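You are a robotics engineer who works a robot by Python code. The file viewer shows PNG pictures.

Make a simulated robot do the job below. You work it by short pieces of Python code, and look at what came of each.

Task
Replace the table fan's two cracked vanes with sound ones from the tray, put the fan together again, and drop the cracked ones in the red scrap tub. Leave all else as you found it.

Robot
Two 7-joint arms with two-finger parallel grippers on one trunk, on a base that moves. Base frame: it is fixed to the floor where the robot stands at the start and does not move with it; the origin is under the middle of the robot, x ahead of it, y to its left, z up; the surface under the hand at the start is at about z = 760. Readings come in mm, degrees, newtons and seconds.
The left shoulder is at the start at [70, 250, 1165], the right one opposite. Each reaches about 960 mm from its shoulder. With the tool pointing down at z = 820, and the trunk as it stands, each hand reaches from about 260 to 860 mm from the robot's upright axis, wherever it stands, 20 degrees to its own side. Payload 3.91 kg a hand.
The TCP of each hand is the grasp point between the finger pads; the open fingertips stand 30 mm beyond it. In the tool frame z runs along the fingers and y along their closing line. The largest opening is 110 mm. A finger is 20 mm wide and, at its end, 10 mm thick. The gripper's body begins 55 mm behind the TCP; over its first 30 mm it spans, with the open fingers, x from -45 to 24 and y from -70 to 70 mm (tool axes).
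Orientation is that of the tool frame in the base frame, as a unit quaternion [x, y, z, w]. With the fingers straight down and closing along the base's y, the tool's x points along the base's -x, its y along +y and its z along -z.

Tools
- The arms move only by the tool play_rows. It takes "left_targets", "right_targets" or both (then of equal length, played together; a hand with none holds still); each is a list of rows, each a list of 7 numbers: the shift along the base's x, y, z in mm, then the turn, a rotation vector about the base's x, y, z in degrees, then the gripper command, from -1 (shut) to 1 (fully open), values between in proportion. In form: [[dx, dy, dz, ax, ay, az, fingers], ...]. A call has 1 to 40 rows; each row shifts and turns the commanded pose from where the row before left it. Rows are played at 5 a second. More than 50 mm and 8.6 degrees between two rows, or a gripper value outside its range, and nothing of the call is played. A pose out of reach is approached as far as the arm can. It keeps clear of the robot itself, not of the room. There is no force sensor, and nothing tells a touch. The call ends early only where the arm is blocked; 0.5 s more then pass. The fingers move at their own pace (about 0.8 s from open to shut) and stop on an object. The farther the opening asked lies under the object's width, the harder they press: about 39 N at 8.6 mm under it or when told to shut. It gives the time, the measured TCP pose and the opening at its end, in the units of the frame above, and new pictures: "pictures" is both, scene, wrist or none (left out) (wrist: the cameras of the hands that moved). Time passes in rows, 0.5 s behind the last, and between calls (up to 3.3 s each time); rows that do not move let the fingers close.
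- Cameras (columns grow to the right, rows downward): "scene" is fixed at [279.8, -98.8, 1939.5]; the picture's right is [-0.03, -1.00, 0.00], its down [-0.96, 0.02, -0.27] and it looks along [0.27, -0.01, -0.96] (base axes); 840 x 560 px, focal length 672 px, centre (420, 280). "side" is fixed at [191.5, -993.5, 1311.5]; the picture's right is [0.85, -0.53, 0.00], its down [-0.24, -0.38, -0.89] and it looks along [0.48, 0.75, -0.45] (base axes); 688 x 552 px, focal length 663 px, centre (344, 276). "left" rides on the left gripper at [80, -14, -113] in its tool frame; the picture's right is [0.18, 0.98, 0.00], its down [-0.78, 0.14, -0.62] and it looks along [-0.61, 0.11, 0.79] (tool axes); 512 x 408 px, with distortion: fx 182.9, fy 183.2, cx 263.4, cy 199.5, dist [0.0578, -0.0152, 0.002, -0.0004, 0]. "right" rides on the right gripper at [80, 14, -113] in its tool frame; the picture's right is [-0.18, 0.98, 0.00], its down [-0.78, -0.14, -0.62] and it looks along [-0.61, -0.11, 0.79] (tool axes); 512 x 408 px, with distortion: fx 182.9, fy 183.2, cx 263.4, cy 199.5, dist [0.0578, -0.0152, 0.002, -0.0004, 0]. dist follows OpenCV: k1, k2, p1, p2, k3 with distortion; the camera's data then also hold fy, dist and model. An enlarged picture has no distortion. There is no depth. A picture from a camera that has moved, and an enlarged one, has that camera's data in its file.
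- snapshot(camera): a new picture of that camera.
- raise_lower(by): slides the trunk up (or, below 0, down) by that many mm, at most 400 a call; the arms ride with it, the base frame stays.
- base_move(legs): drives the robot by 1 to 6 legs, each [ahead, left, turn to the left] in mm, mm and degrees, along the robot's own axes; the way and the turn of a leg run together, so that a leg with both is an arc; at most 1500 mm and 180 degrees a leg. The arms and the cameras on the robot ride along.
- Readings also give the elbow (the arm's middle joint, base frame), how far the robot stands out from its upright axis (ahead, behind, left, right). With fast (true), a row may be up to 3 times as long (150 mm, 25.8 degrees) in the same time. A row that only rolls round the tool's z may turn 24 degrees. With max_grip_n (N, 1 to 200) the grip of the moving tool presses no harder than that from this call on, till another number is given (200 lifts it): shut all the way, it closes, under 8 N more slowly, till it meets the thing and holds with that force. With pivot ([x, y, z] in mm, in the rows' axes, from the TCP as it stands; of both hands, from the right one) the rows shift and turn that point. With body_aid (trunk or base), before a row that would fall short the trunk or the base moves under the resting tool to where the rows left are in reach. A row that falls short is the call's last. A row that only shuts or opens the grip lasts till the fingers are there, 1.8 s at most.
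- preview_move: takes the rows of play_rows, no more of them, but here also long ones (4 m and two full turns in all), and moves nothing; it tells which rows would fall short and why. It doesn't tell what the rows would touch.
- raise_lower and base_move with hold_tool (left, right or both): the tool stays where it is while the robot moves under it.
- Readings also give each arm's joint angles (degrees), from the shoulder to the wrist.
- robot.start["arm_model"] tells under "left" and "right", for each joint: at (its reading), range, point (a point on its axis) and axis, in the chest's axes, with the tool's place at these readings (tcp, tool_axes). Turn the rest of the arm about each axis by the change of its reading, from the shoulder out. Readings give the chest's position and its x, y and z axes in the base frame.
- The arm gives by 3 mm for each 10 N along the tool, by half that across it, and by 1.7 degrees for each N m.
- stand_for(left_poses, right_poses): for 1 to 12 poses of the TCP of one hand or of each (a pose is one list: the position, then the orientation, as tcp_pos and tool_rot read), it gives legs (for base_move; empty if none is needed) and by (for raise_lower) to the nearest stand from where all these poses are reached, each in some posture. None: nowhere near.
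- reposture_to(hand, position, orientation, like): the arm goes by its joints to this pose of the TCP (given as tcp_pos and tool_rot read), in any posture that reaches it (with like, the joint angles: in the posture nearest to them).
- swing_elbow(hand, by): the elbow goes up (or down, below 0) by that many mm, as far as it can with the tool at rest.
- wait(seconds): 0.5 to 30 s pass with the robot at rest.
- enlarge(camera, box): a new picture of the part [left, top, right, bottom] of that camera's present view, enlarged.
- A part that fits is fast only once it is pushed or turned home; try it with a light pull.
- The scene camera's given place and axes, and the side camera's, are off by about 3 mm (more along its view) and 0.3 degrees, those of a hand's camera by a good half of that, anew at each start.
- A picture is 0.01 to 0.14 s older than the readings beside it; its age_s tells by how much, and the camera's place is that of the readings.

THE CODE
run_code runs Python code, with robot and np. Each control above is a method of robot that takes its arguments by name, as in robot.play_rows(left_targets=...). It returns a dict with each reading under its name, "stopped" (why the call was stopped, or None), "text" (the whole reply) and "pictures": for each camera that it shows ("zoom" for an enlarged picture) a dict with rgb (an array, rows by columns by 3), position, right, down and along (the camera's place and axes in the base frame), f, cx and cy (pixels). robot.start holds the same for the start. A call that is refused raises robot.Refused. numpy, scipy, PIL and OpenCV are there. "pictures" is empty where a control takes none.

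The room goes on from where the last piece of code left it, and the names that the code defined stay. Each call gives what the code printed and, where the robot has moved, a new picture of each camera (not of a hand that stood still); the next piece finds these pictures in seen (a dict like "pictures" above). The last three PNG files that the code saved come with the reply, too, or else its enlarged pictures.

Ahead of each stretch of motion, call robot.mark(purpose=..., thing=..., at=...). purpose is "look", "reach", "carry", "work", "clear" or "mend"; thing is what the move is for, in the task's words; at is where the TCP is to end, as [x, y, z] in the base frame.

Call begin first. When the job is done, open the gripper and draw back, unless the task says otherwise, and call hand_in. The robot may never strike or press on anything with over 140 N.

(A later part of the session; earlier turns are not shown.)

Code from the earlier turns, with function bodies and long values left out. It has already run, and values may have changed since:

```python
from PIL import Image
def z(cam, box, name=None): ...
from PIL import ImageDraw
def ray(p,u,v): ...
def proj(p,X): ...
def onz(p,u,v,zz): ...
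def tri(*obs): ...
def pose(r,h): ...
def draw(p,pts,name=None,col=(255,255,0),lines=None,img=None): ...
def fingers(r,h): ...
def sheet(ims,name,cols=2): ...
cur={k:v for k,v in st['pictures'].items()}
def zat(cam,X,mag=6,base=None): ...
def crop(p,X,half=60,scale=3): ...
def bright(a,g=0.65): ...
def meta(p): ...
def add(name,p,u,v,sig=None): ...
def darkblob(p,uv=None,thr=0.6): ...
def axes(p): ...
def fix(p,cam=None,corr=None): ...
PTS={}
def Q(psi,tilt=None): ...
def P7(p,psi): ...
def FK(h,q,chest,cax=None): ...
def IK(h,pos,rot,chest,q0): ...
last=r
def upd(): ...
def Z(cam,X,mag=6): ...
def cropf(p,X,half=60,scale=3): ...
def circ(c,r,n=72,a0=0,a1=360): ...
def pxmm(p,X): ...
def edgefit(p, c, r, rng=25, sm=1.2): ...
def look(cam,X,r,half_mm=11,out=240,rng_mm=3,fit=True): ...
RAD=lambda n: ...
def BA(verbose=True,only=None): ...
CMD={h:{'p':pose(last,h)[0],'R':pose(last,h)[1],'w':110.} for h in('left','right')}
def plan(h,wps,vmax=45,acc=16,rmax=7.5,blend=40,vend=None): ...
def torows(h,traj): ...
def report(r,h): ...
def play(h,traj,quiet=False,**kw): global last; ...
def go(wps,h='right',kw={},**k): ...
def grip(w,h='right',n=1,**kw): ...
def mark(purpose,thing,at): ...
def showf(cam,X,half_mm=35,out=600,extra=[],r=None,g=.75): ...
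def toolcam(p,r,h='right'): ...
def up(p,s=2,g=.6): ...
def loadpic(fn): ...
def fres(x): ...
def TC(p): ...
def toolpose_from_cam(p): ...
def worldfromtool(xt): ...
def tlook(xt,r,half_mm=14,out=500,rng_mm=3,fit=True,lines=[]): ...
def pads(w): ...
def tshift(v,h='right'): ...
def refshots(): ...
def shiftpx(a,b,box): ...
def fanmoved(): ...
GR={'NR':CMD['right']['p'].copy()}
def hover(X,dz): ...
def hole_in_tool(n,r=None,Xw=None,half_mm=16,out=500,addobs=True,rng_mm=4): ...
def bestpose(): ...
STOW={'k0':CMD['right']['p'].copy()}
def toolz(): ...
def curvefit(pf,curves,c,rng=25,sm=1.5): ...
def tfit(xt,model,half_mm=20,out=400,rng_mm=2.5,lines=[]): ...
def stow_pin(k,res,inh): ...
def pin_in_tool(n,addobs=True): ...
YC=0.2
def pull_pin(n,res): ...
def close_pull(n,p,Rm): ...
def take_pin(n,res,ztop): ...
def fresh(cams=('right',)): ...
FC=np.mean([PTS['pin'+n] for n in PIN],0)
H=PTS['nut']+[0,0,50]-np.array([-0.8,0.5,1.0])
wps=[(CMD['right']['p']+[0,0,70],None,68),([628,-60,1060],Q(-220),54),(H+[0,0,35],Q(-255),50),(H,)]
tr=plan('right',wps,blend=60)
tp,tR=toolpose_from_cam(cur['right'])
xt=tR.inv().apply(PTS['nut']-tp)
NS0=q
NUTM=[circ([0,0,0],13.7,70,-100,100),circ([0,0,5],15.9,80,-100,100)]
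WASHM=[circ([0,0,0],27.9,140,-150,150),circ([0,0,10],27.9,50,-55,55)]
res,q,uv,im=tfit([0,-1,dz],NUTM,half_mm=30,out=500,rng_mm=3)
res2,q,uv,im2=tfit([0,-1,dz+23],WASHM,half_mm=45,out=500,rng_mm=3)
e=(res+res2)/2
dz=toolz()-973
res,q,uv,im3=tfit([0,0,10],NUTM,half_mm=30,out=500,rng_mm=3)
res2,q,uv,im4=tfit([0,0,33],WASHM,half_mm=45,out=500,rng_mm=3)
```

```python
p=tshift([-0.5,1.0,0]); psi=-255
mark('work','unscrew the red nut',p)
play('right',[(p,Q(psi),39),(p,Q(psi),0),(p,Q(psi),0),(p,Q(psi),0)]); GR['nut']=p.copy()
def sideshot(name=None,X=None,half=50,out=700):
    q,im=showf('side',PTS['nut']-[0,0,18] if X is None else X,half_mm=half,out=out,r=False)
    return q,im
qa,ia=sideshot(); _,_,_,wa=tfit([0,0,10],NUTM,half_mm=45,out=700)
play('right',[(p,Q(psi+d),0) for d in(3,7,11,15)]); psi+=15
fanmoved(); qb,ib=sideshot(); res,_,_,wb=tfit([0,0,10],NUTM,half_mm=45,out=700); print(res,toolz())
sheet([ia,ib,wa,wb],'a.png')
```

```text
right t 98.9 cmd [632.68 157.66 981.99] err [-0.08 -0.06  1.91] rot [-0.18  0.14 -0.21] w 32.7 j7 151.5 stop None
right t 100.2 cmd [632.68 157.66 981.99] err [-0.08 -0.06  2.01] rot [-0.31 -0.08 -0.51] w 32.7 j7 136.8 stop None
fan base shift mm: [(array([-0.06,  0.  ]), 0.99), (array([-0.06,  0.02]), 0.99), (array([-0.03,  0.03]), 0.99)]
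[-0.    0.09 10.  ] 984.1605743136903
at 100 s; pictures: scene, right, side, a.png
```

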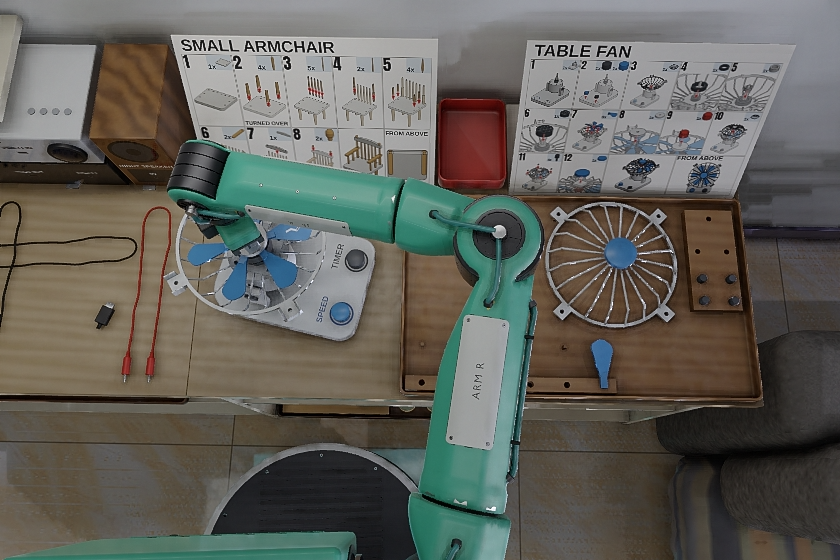

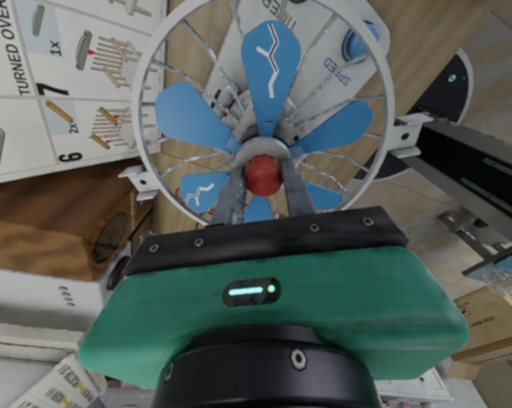

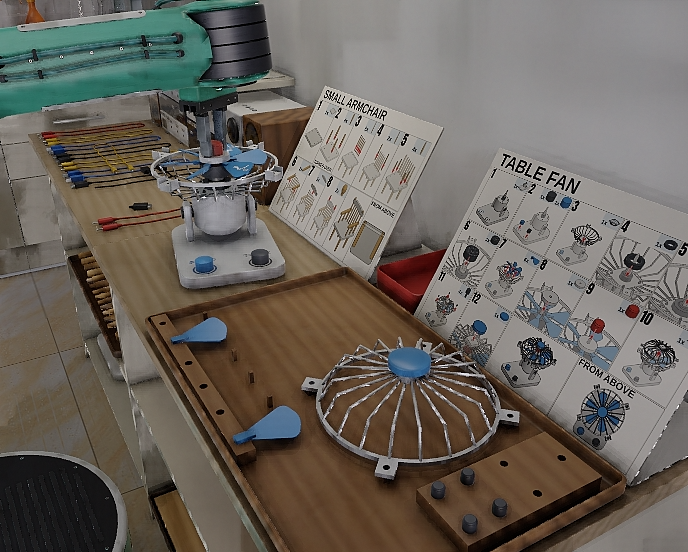

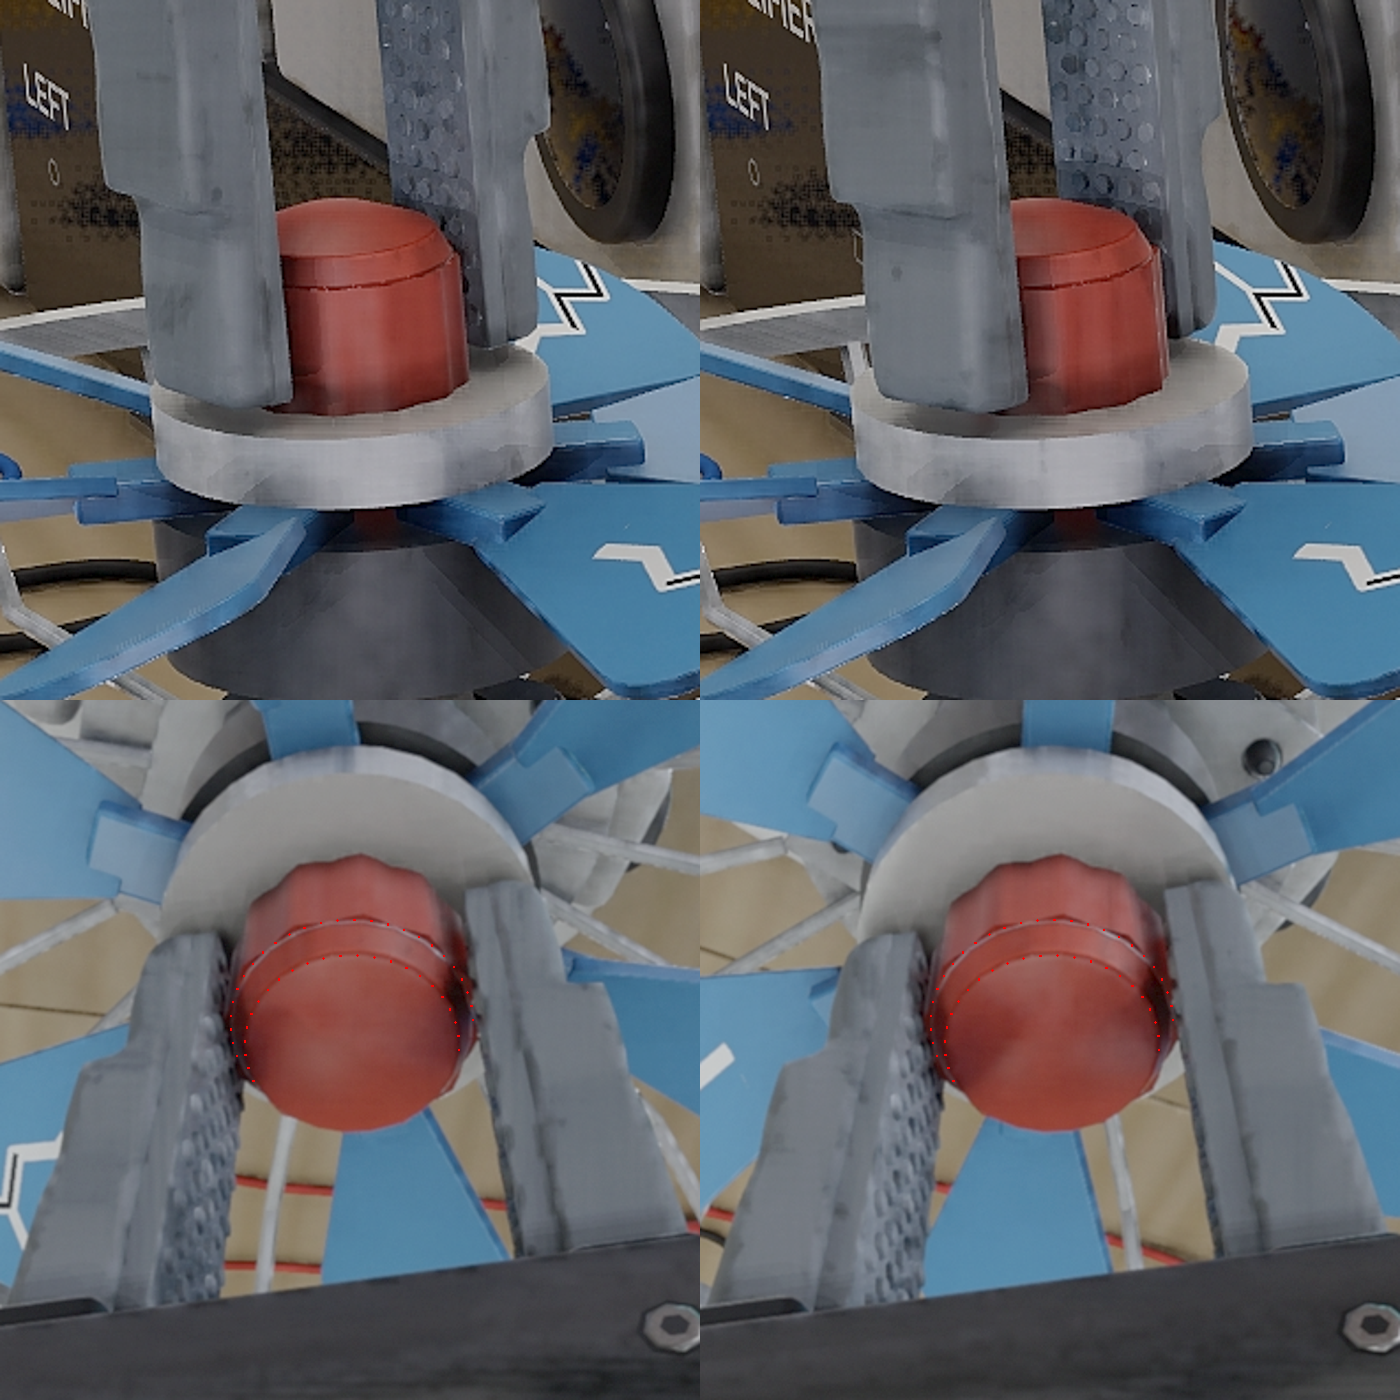

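```python
def nut_h(guess=0,q=None,rng=14):
    X=PTS['nut']+[0,0,guess]
    if q is None: q,_=showf('side',PTS['nut']-[0,0,8],half_mm=35,out=600,r=False)
    pf=fix(q); a0=np.degrees(np.arctan2(-1151,-440))
    uv,P=curvefit(pf,[circ(X,13.7,60,a0-70,a0+70),circ(X-[0,0,5],16,60,a0-70,a0+70)],X,rng=rng,sm=1.5)
    k=proj(pf,X+[0,0,1])-proj(pf,X); h=guess+(uv-proj(pf,X))[1]/k[1]
    im=Image.fromarray(q['rgb']); d=ImageDraw.Draw(im)
    for u,v in P[::3]: d.ellipse([u-.7,v-.7,u+.7,v+.7],fill=(255,255,0))
    return h,im
h0,_=nut_h(0,NS0); h1,_=nut_h(0,qa); h2,i2=nut_h(0); print('rise',h0,h1,h2)
def turn(dpsi,dz,step=8.4):
    global psi
    n=int(np.ceil(abs(dpsi)/step))+1; w=np.r_[.5,np.ones(n-2),.5] if n>2 else np.ones(n); s=np.cumsum(w)/w.sum(); p=CMD['right']['p'].copy()
    r=play('right',[(p+[0,0,dz*t],Q(psi+dpsi*t),CMD['right']['w']) for t in s]); psi+=dpsi; return r
turn(75,1.0)
h3,i3=nut_h(.7); print('rise',h3,toolz()); fanmoved()
res,_,_,wb=tfit([0,0,10],NUTM,half_mm=45,out=600); print(res)
sheet([i2,i3,wb],'a.png',3)
```

```text
rise 0.10047590715382633 0.7033313500767799 0.5072242860092573
right t 102.4 cmd [632.68 157.66 982.99] err [0.02 0.24 1.21] rot [ 0.03 -0.23 -0.52] w 32.7 j7 62.1 stop None
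rise 0.40525339121499293 984.3883073189812
fan base shift mm: [(array([-0.06,  0.  ]), 0.99), (array([-0.06,  0.02]), 0.99), (array([-0.04,  0.03]), 0.99)]
[ 0.03  0.11 10.  ]
at 102 s; pictures: scene, right, side, a.png
```

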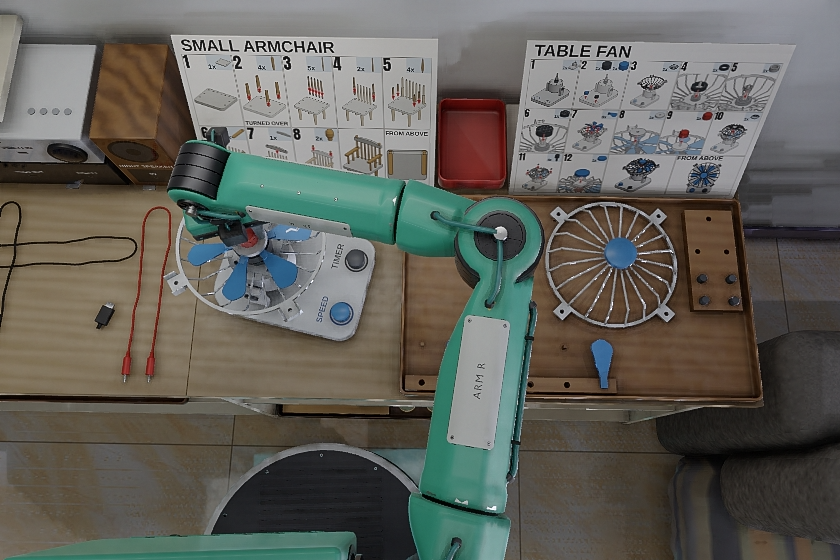

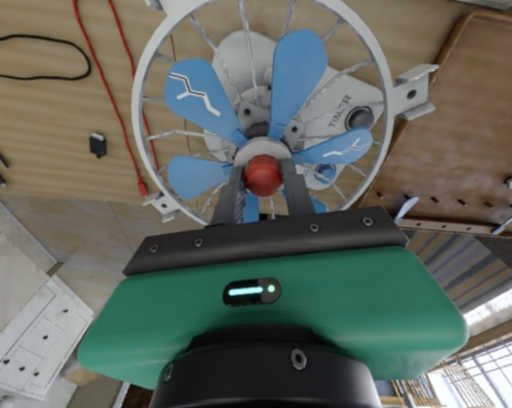

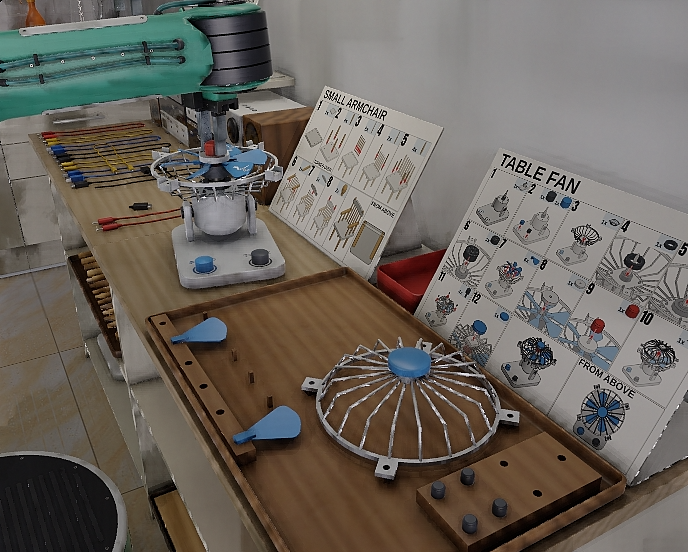

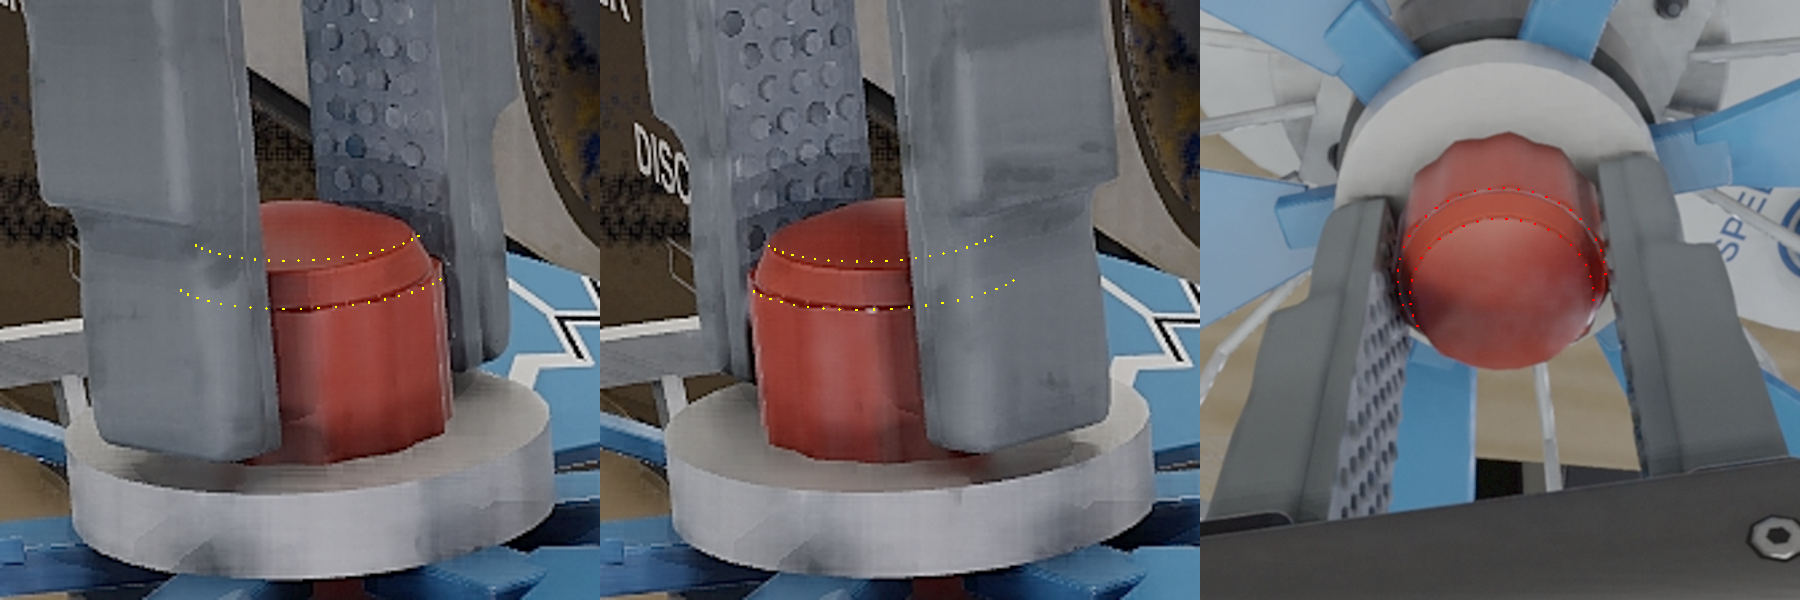

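```python
go([(CMD['right']['p']+[0,0,3],)],acc=1)
h4,i4=nut_h(1.5,rng=20); print('rise',h4,toolz()); fanmoved()
res,_,_,wb=tfit([0,0,10],NUTM,half_mm=45,out=600); print(res)
sheet([i3,i4,wb],'a.png',3)
```

```text
right t 103.1 cmd [632.68 157.66 985.99] err [ 0.02  0.24 -1.79] rot [ 0.03 -0.23 -0.52] w 32.7 j7 62.1 stop None
rise 0.3570535791656564 984.343907656433
fan base shift mm: [(array([-0.06,  0.  ]), 0.99), (array([-0.06,  0.02]), 0.99), (array([-0.04,  0.03]), 0.99)]
[ 0.03  0.11 10.  ]
at 103 s; pictures: scene, side, a.png
```

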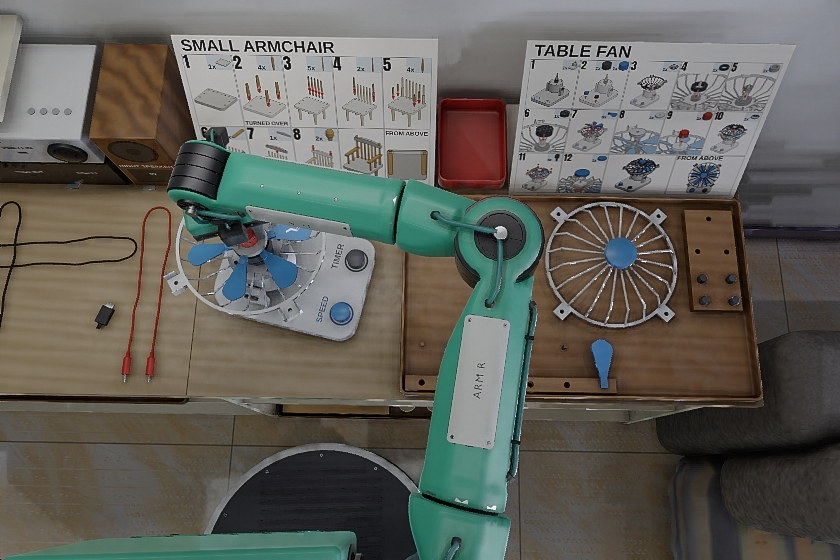

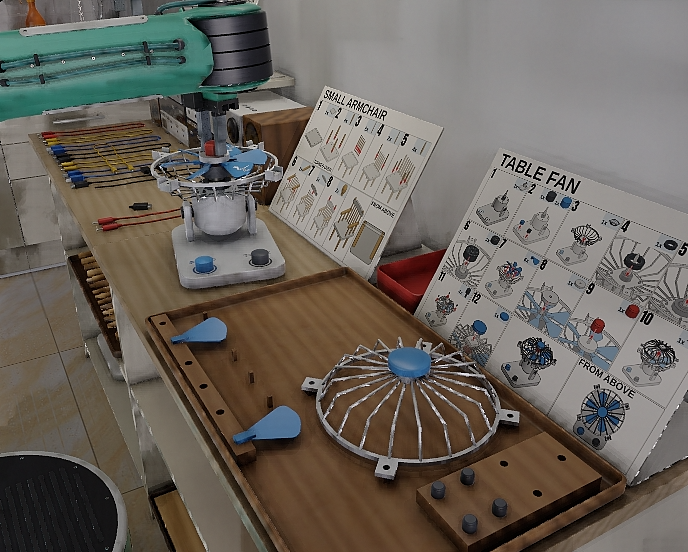

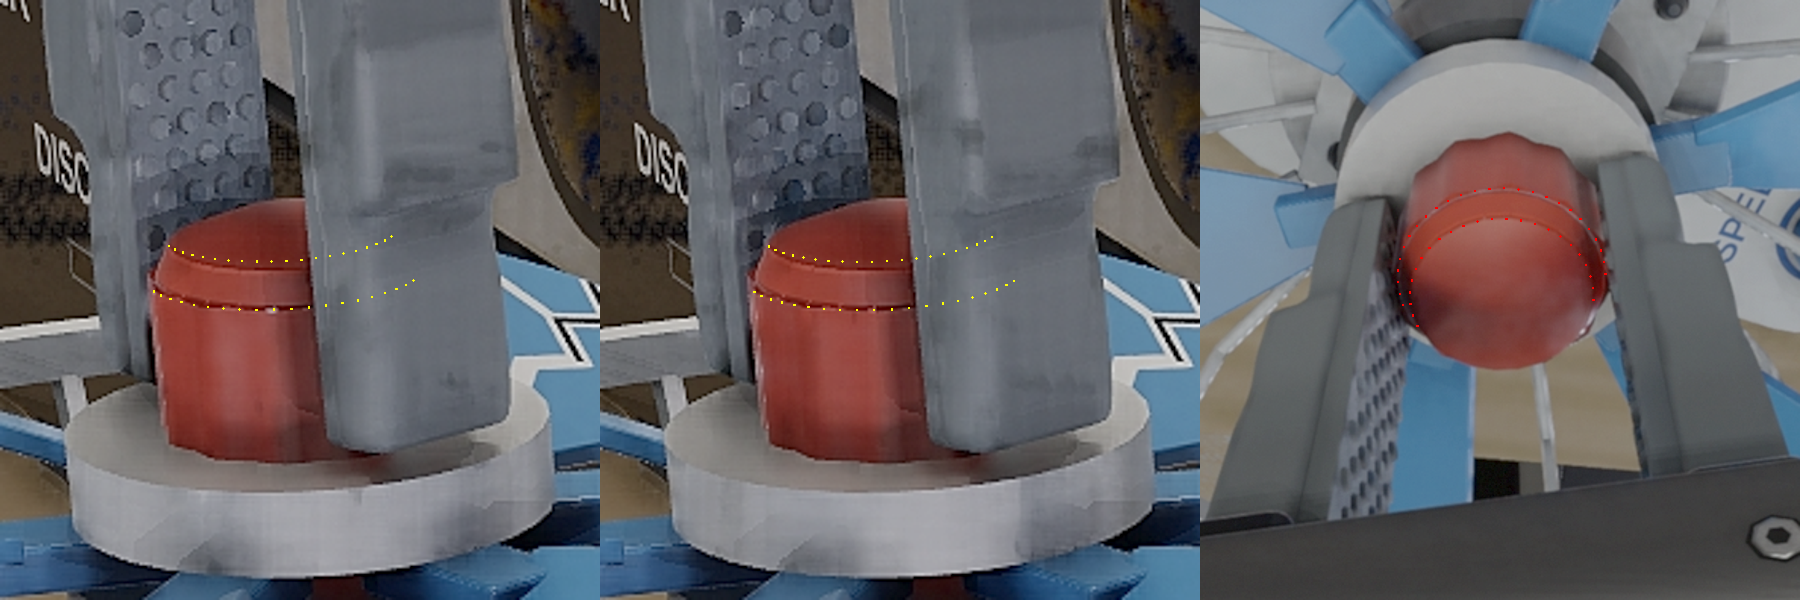

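```python
turn(135,-0.5)
h5,i5=nut_h(1,rng=20); print('rise',h5,toolz(),psi); fanmoved()
res,_,_,wb=tfit([0,0,10],NUTM,half_mm=45,out=600); print(res)
sheet([i4,i5,wb],'a.png',3)
```

```text
right t 107.2 cmd [632.68 157.66 985.49] err [-1.08  0.74 -0.99] rot [ 0.17  0.19 -0.13] w 32.7 j7 -73.4 stop None
rise 1.3889799852132008 984.5462700124054 -30
fan base shift mm: [(array([-0.07,  0.  ]), 0.98), (array([-0.07,  0.03]), 0.99), (array([-0.06,  0.03]), 0.99)]
[ 0.03  0.11 10.  ]
at 107 s; pictures: scene, right, side, a.png
```

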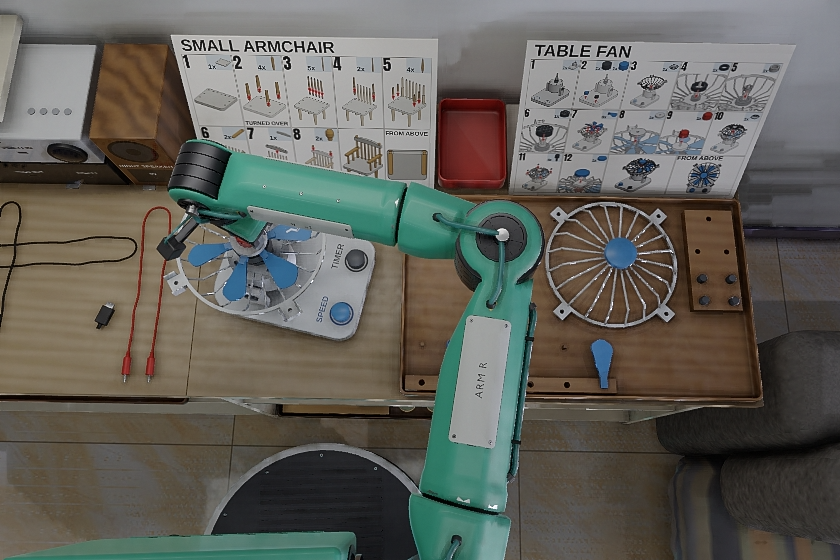

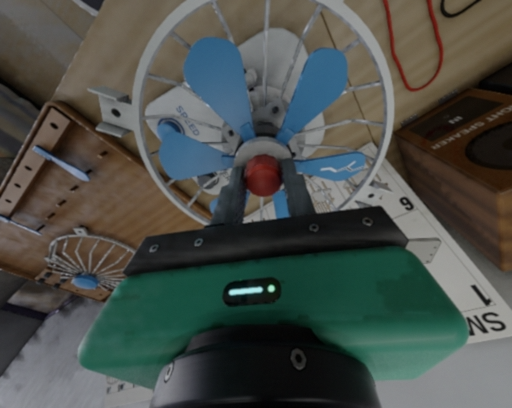

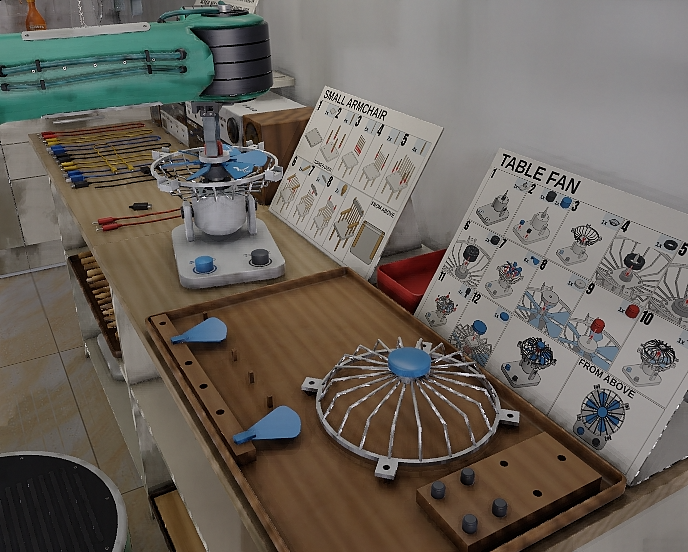

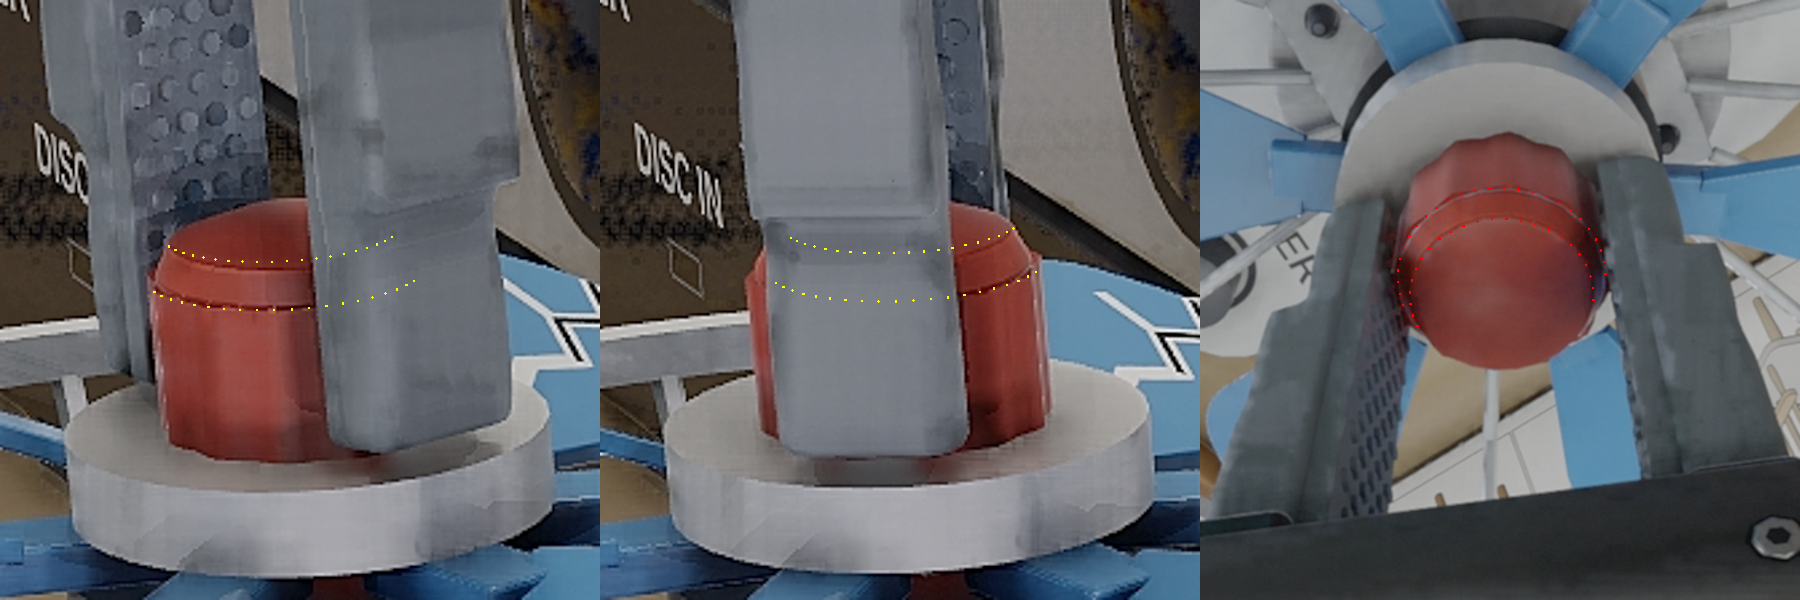

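```python
def cmp_parts(ref=None):
    ref=ref or NS0
    q,im=showf('side',PTS['nut']-[0,0,18],half_mm=50,out=900,r=False); k=pxmm(q,PTS['nut'])
    for nm,bx in{'washer':(230,560,680,665),'vane near':(20,700,330,880),'vane cracked':(700,640,860,800),'vane left':(45,585,170,680),'hub':(300,810,700,880),'ring':(45,370,140,440)}.items():
        s_,c=shiftpx(ref,q,bx); print(nm,(s_/k*[1,-1]).round(2),c,end=' | ')
    print(); return q,im
q,im=cmp_parts(); sheet([Image.fromarray(NS0['rgb']),im],'a.png')
```

```text
washer [-0.04  0.62] 0.94 | vane near [ 0.08 -0.05] 0.84 | vane cracked [ 0.29 -1.36] 0.92 | vane left [-0.61 -0.54] 0.71 | hub [-0.02  0.  ] 0.9 | ring [-0.  0.] 1.0 |
at 107 s; pictures: a.png
```

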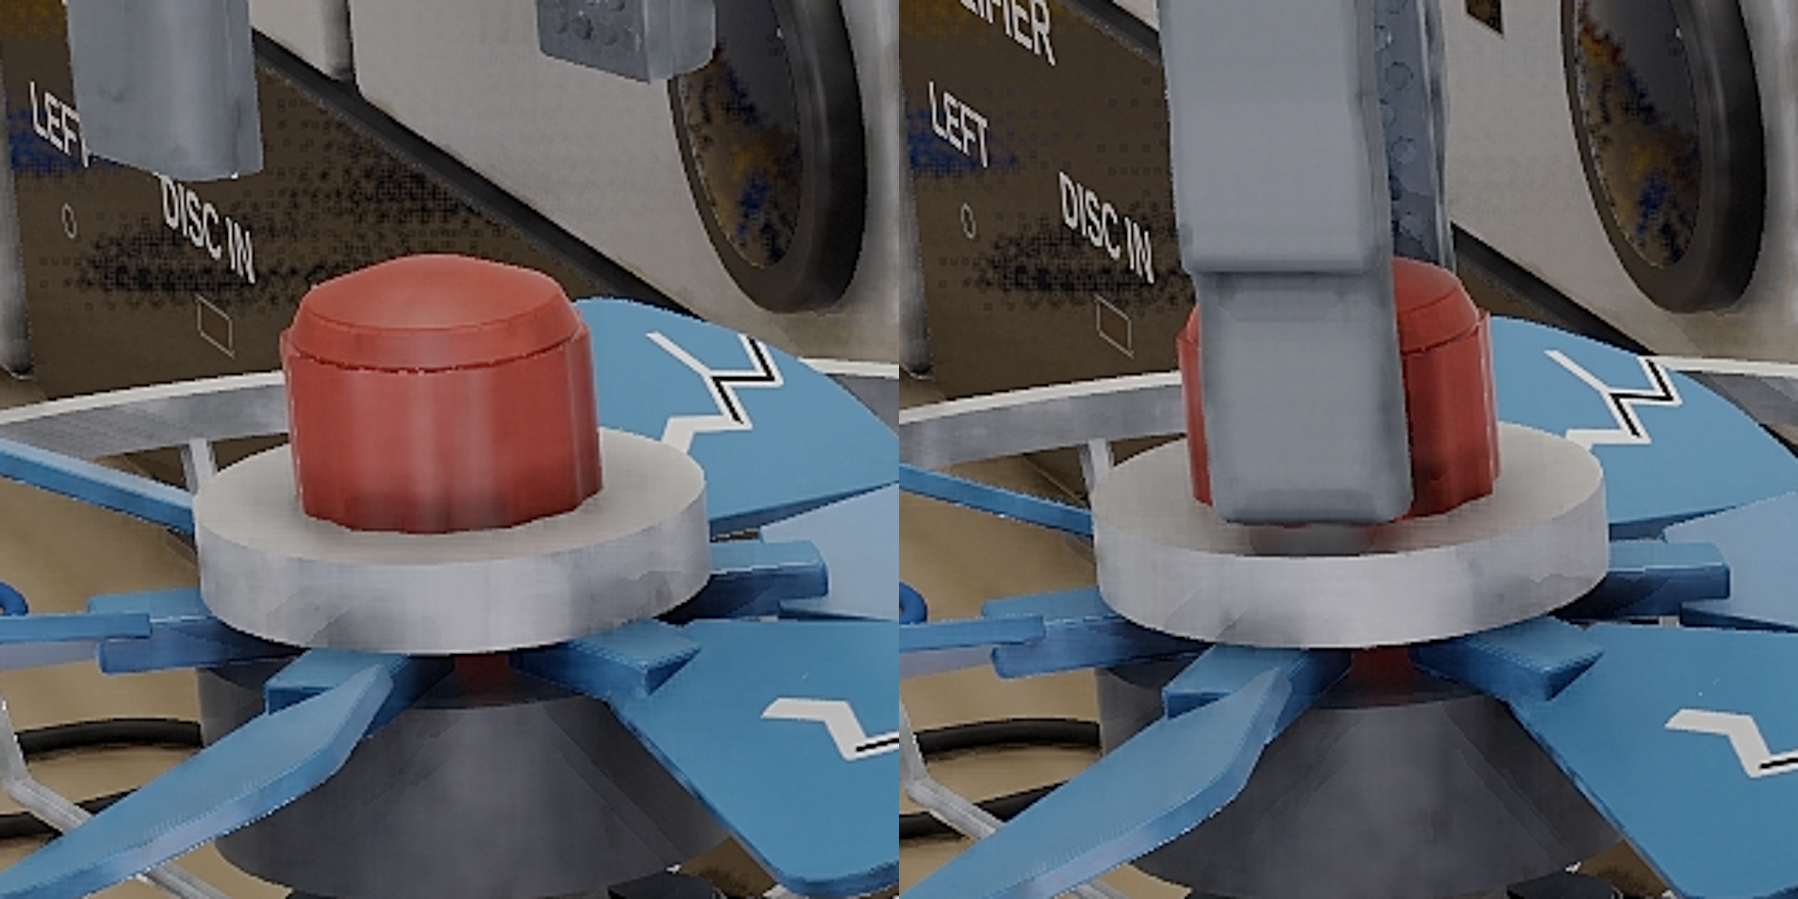

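```python
turn(90,0.7)
h6,i6=nut_h(1.3,rng=20); print('rise',h6,toolz(),psi); fanmoved(); q,im=cmp_parts()
res,_,_,wb=tfit([0,0,10],NUTM,half_mm=45,out=600); print(res)
sheet([im,wb],'a.png',2)
```

```text
right t 109.9 cmd [632.68 157.66 986.19] err [-0.88  0.44 -1.39] rot [-0.11  0.2  -0.41] w 32.7 j7 -163.1 stop None
rise 1.1939378755724621 985.0210103856558 60
fan base shift mm: [(array([-0.07, -0.  ]), 0.98), (array([-0.07,  0.02]), 0.99), (array([-0.04,  0.03]), 0.98)]
washer [-0.03  0.71] 0.95 | vane near [ 0.11 -0.05] 0.83 | vane cracked [ 0.36 -1.43] 0.93 | vane left [-0.61 -0.58] 0.74 | hub [-0.01  0.  ] 0.91 | ring [-0.01  0.  ] 0.99 | 
[-0.04  0.1  10.  ]
at 110 s; pictures: scene, right, side, a.png
```

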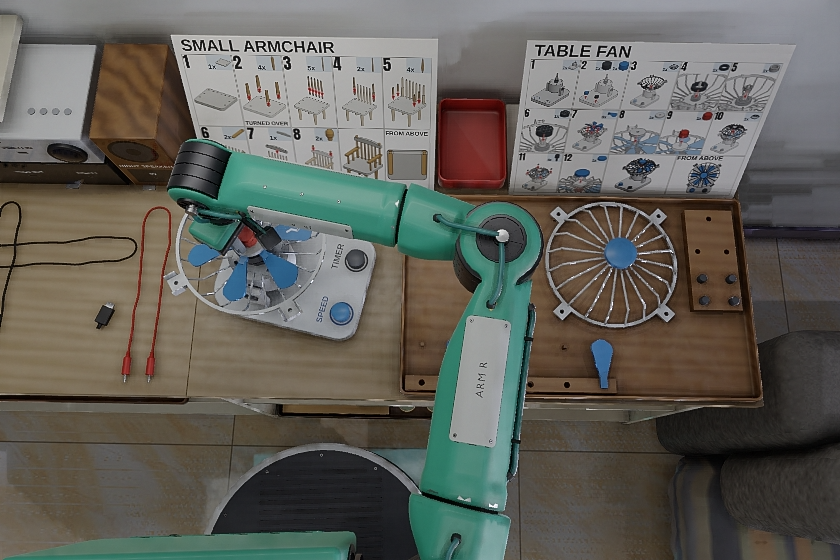

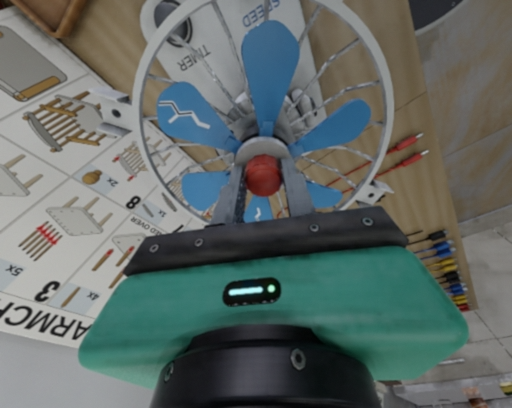

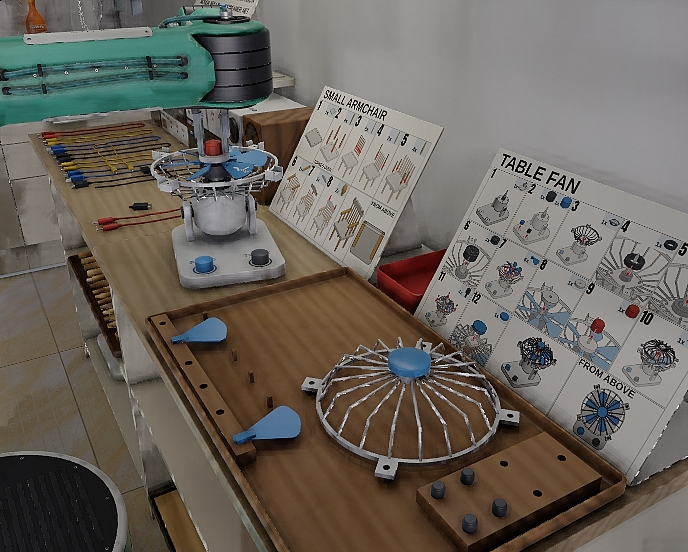

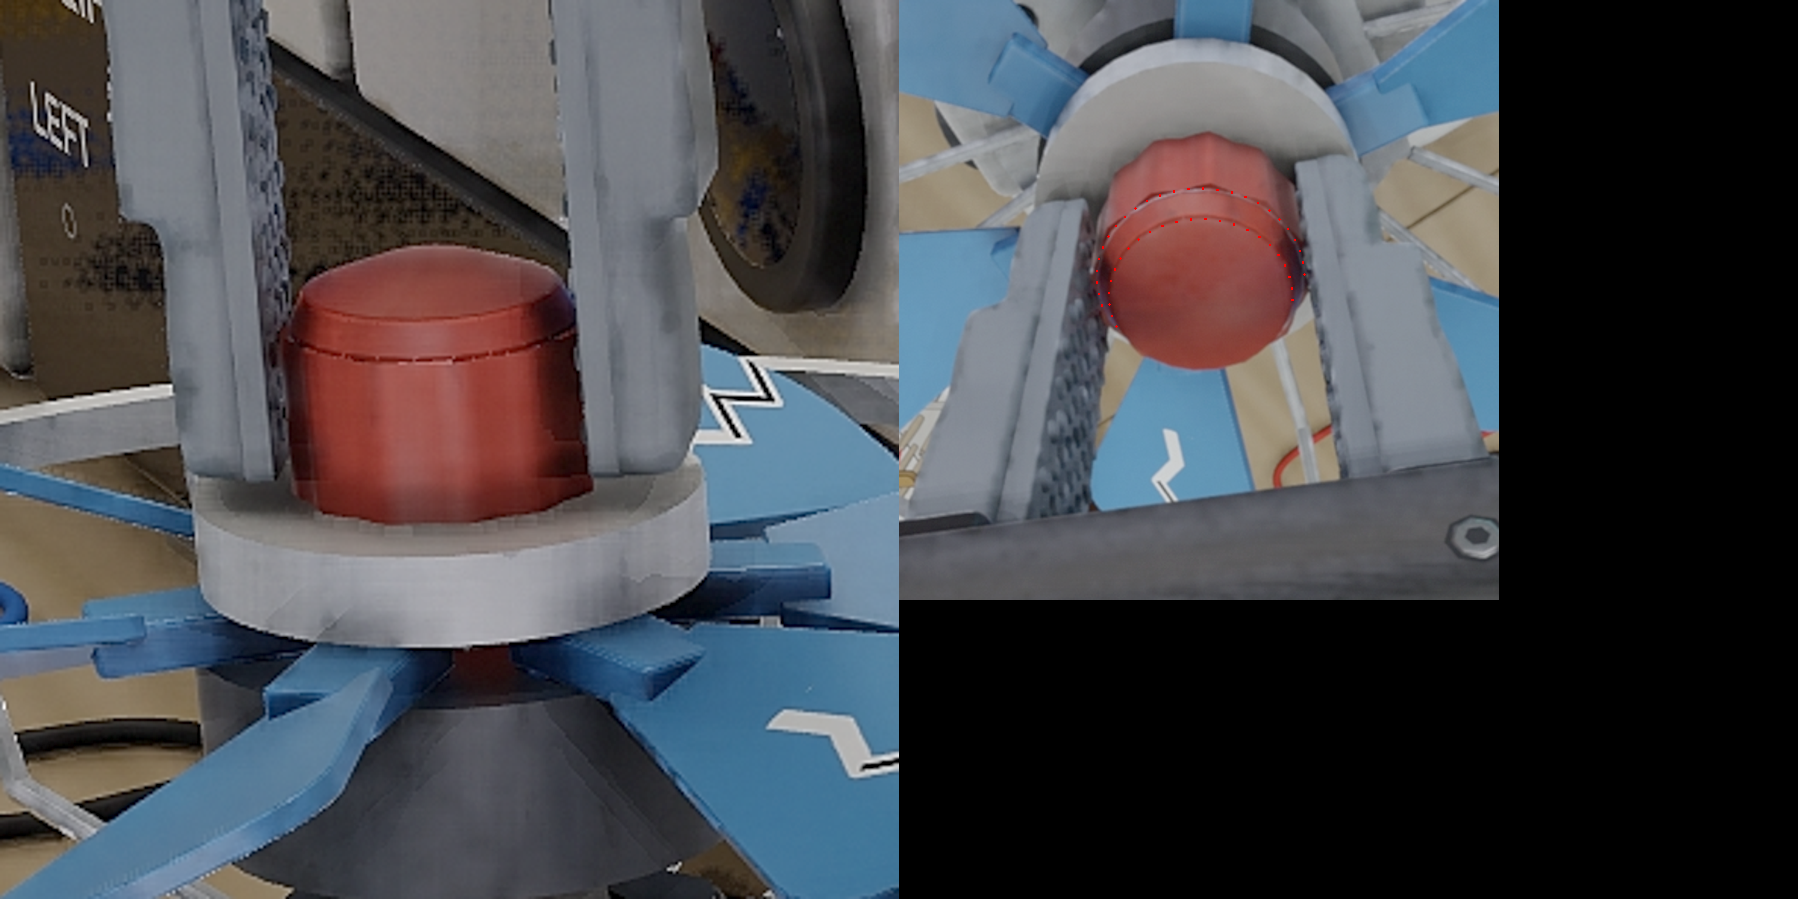

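```python
def rollrows(p,a0,a1,w,vmax=23,acc=9):
    T=abs(a1-a0); n=1
    while True:
        v=np.array([min(vmax,acc*(i+.8),acc*(n-i-.2)) for i in range(n)])
        if v.sum()>=T: break
        n+=1
    return [(p,Q(a0+np.sign(a1-a0)*s),w) for s in np.cumsum(v*T/v.sum())]
NP=GR['nut'].copy(); total=315.
def unscrew_stroke():
    global psi,total
    rise=total/360*1.25
    p=NP+[0,0,rise+.6]
    tr=[(p,Q(psi),0),(p,Q(psi),44),(p,Q(psi),44)]+rollrows(p,psi,-270,44)+[(p,Q(-270),0)]*3
    play('right',tr,quiet=True); psi=-270
    assert 31<last['right_grip_width']<34.5, last['right_grip_width']
    p2=p+[0,0,3.0]
    play('right',[(p+[0,0,1.5],Q(-266),0),(p2,Q(-258),0)]+rollrows(p2,-258,60,0,vmax=20,acc=12)); psi=60; total+=330
    h,i=nut_h(total/360*1.25+.1,rng=25); print('total',total,'rise',h,'expected',total/360*1.25,toolz()); fanmoved()
    return h,i
mark('work','unscrew the red nut',NP+[0,0,4])
h,i=unscrew_stroke(); q,im=cmp_parts()
res,_,_,wb=tfit([0,0,10],NUTM,half_mm=45,out=600); print(res)
sheet([i,wb],'a.png',2)
```

```text
right t 119.5 cmd [632.68 157.66 986.69] err [-0.68  0.04  0.01] rot [ 0.08  0.31 -0.41] w 32.7 j7 -163.3 stop None
total 645.0 rise 2.2571534232955144 expected 2.2395833333333335 986.972237283474
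fan base shift mm: [(array([-0.07,  0.  ]), 0.98), (array([-0.07,  0.02]), 0.99), (array([-0.05,  0.04]), 0.99)]
washer [-0.15  0.7 ] 0.95 | vane near [ 0.09 -0.05] 0.83 | vane cracked [ 0.3  -1.45] 0.93 | vane left [-0.63 -0.55] 0.73 | hub [-0.02  0.02] 0.88 | ring [-0.  0.] 1.0 | 
[ 1.08  0.33 10.  ]
at 119 s; pictures: scene, side, a.png
```

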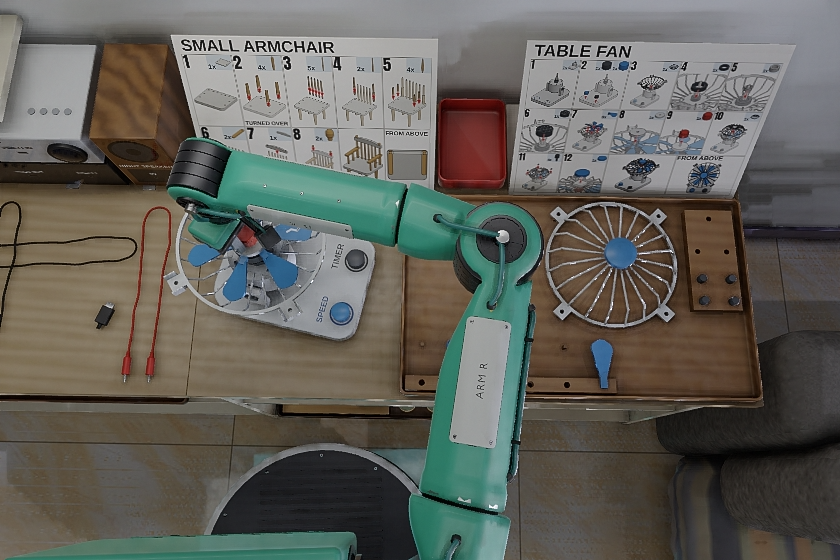

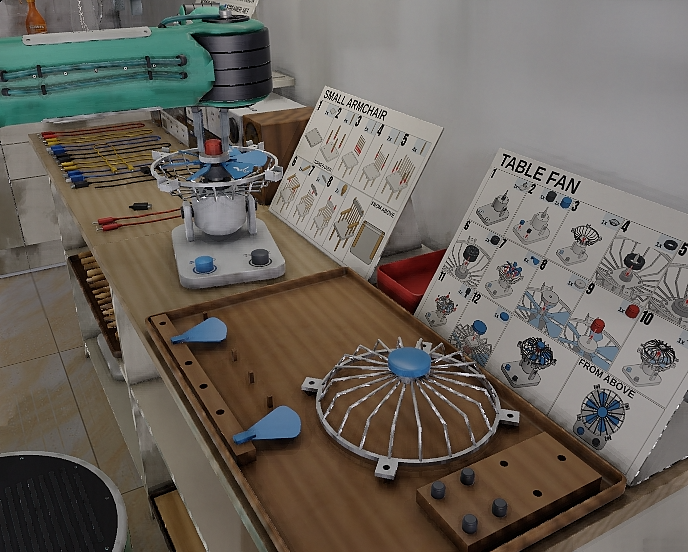

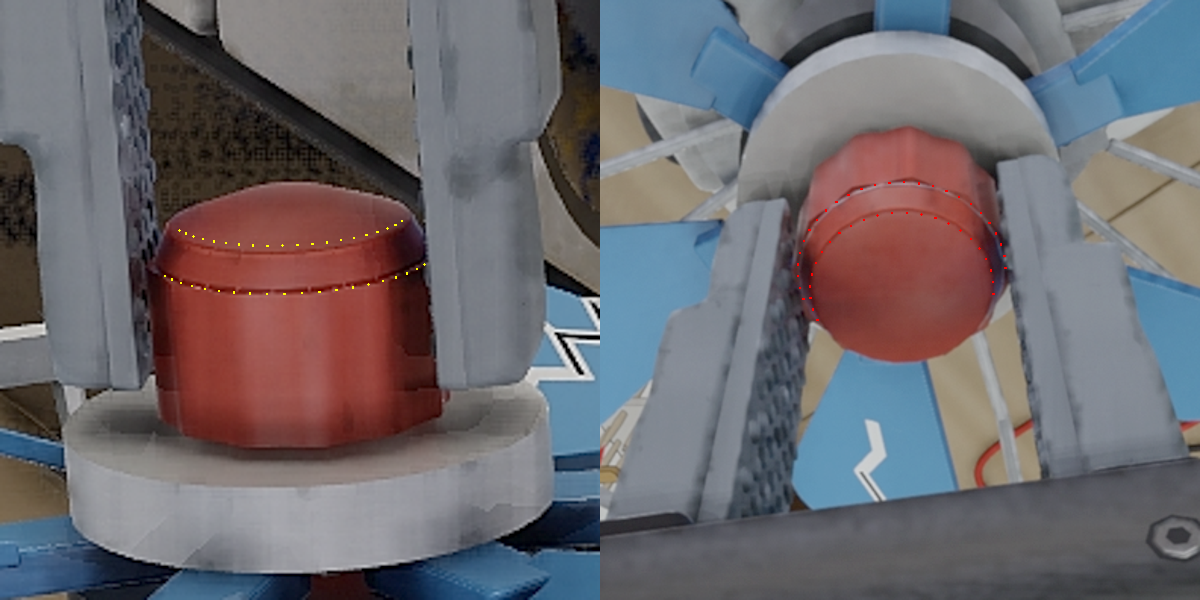

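```python
def unscrew_stroke():
    global psi,total
    rise=total/360*1.25
    p=NP+[0,0,rise+.4]
    tr=[(p,Q(psi),0),(p,Q(psi),44),(p,Q(psi),44)]+rollrows(p,psi,-270,44)+[(p,Q(-270),0)]*3
    play('right',tr,quiet=True); psi=-270
    assert 31<last['right_grip_width']<34.5, last['right_grip_width']
    p2=p+[0,0,3.5]
    play('right',[(p+[0,0,1.7],Q(-266),0),(p2,Q(-258),0)]+rollrows(p2,-258,60,0,vmax=20,acc=12)); psi=60; total+=330
    h,i=nut_h(total/360*1.25+.5,rng=25); print('total',total,'rise',h,'expected',total/360*1.25,toolz()); fanmoved()
    return h,i
ims=[]
for k_ in range(3):
    h,i=unscrew_stroke(); ims.append(i)
    if abs(h-total/360*1.25)>0.45: break
res,_,_,wb=tfit([0,0,10],NUTM,half_mm=45,out=600); print(res)
sheet(ims+[wb],'a.png',2)
```

```text
right t 129.1 cmd [632.68 157.66 988.13] err [ 0.72 -0.26 -0.63] rot [ 0.18  0.37 -0.51] w 32.8 j7 -163.1 stop None
total 975.0 rise 3.4502094896321567 expected 3.385416666666667 987.4434472189728
fan base shift mm: [(array([-0.08,  0.  ]), 0.98), (array([-0.08,  0.02]), 0.99), (array([-0.1 ,  0.05]), 0.98)]
right t 138.7 cmd [632.68 157.66 989.28] err [-0.28 -0.96  0.42] rot [ 0.08  0.31 -0.25] w 32.8 j7 -163.2 stop None
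total 1305.0 rise 4.572903710882284 expected 4.53125 989.9678526880816
fan base shift mm: [(array([-0.08,  0.01]), 0.99), (array([-0.09,  0.02]), 0.99), (array([-0.15,  0.05]), 0.97)]
right t 148.4 cmd [632.68 157.66 990.42] err [-1.18 -0.16  1.58] rot [ 0.08  0.31 -0.51] w 32.7 j7 -163.1 stop None
total 1635.0 rise 8.138095182746484 expected 5.677083333333334 992.2083764569097
fan base shift mm: [(array([-0.08,  0.01]), 0.98), (array([-0.09,  0.02]), 0.99), (array([-0.14,  0.05]), 0.97)]
[ 0.94  0.27 10.  ]
at 148 s; pictures: scene, right, side, a.png
```

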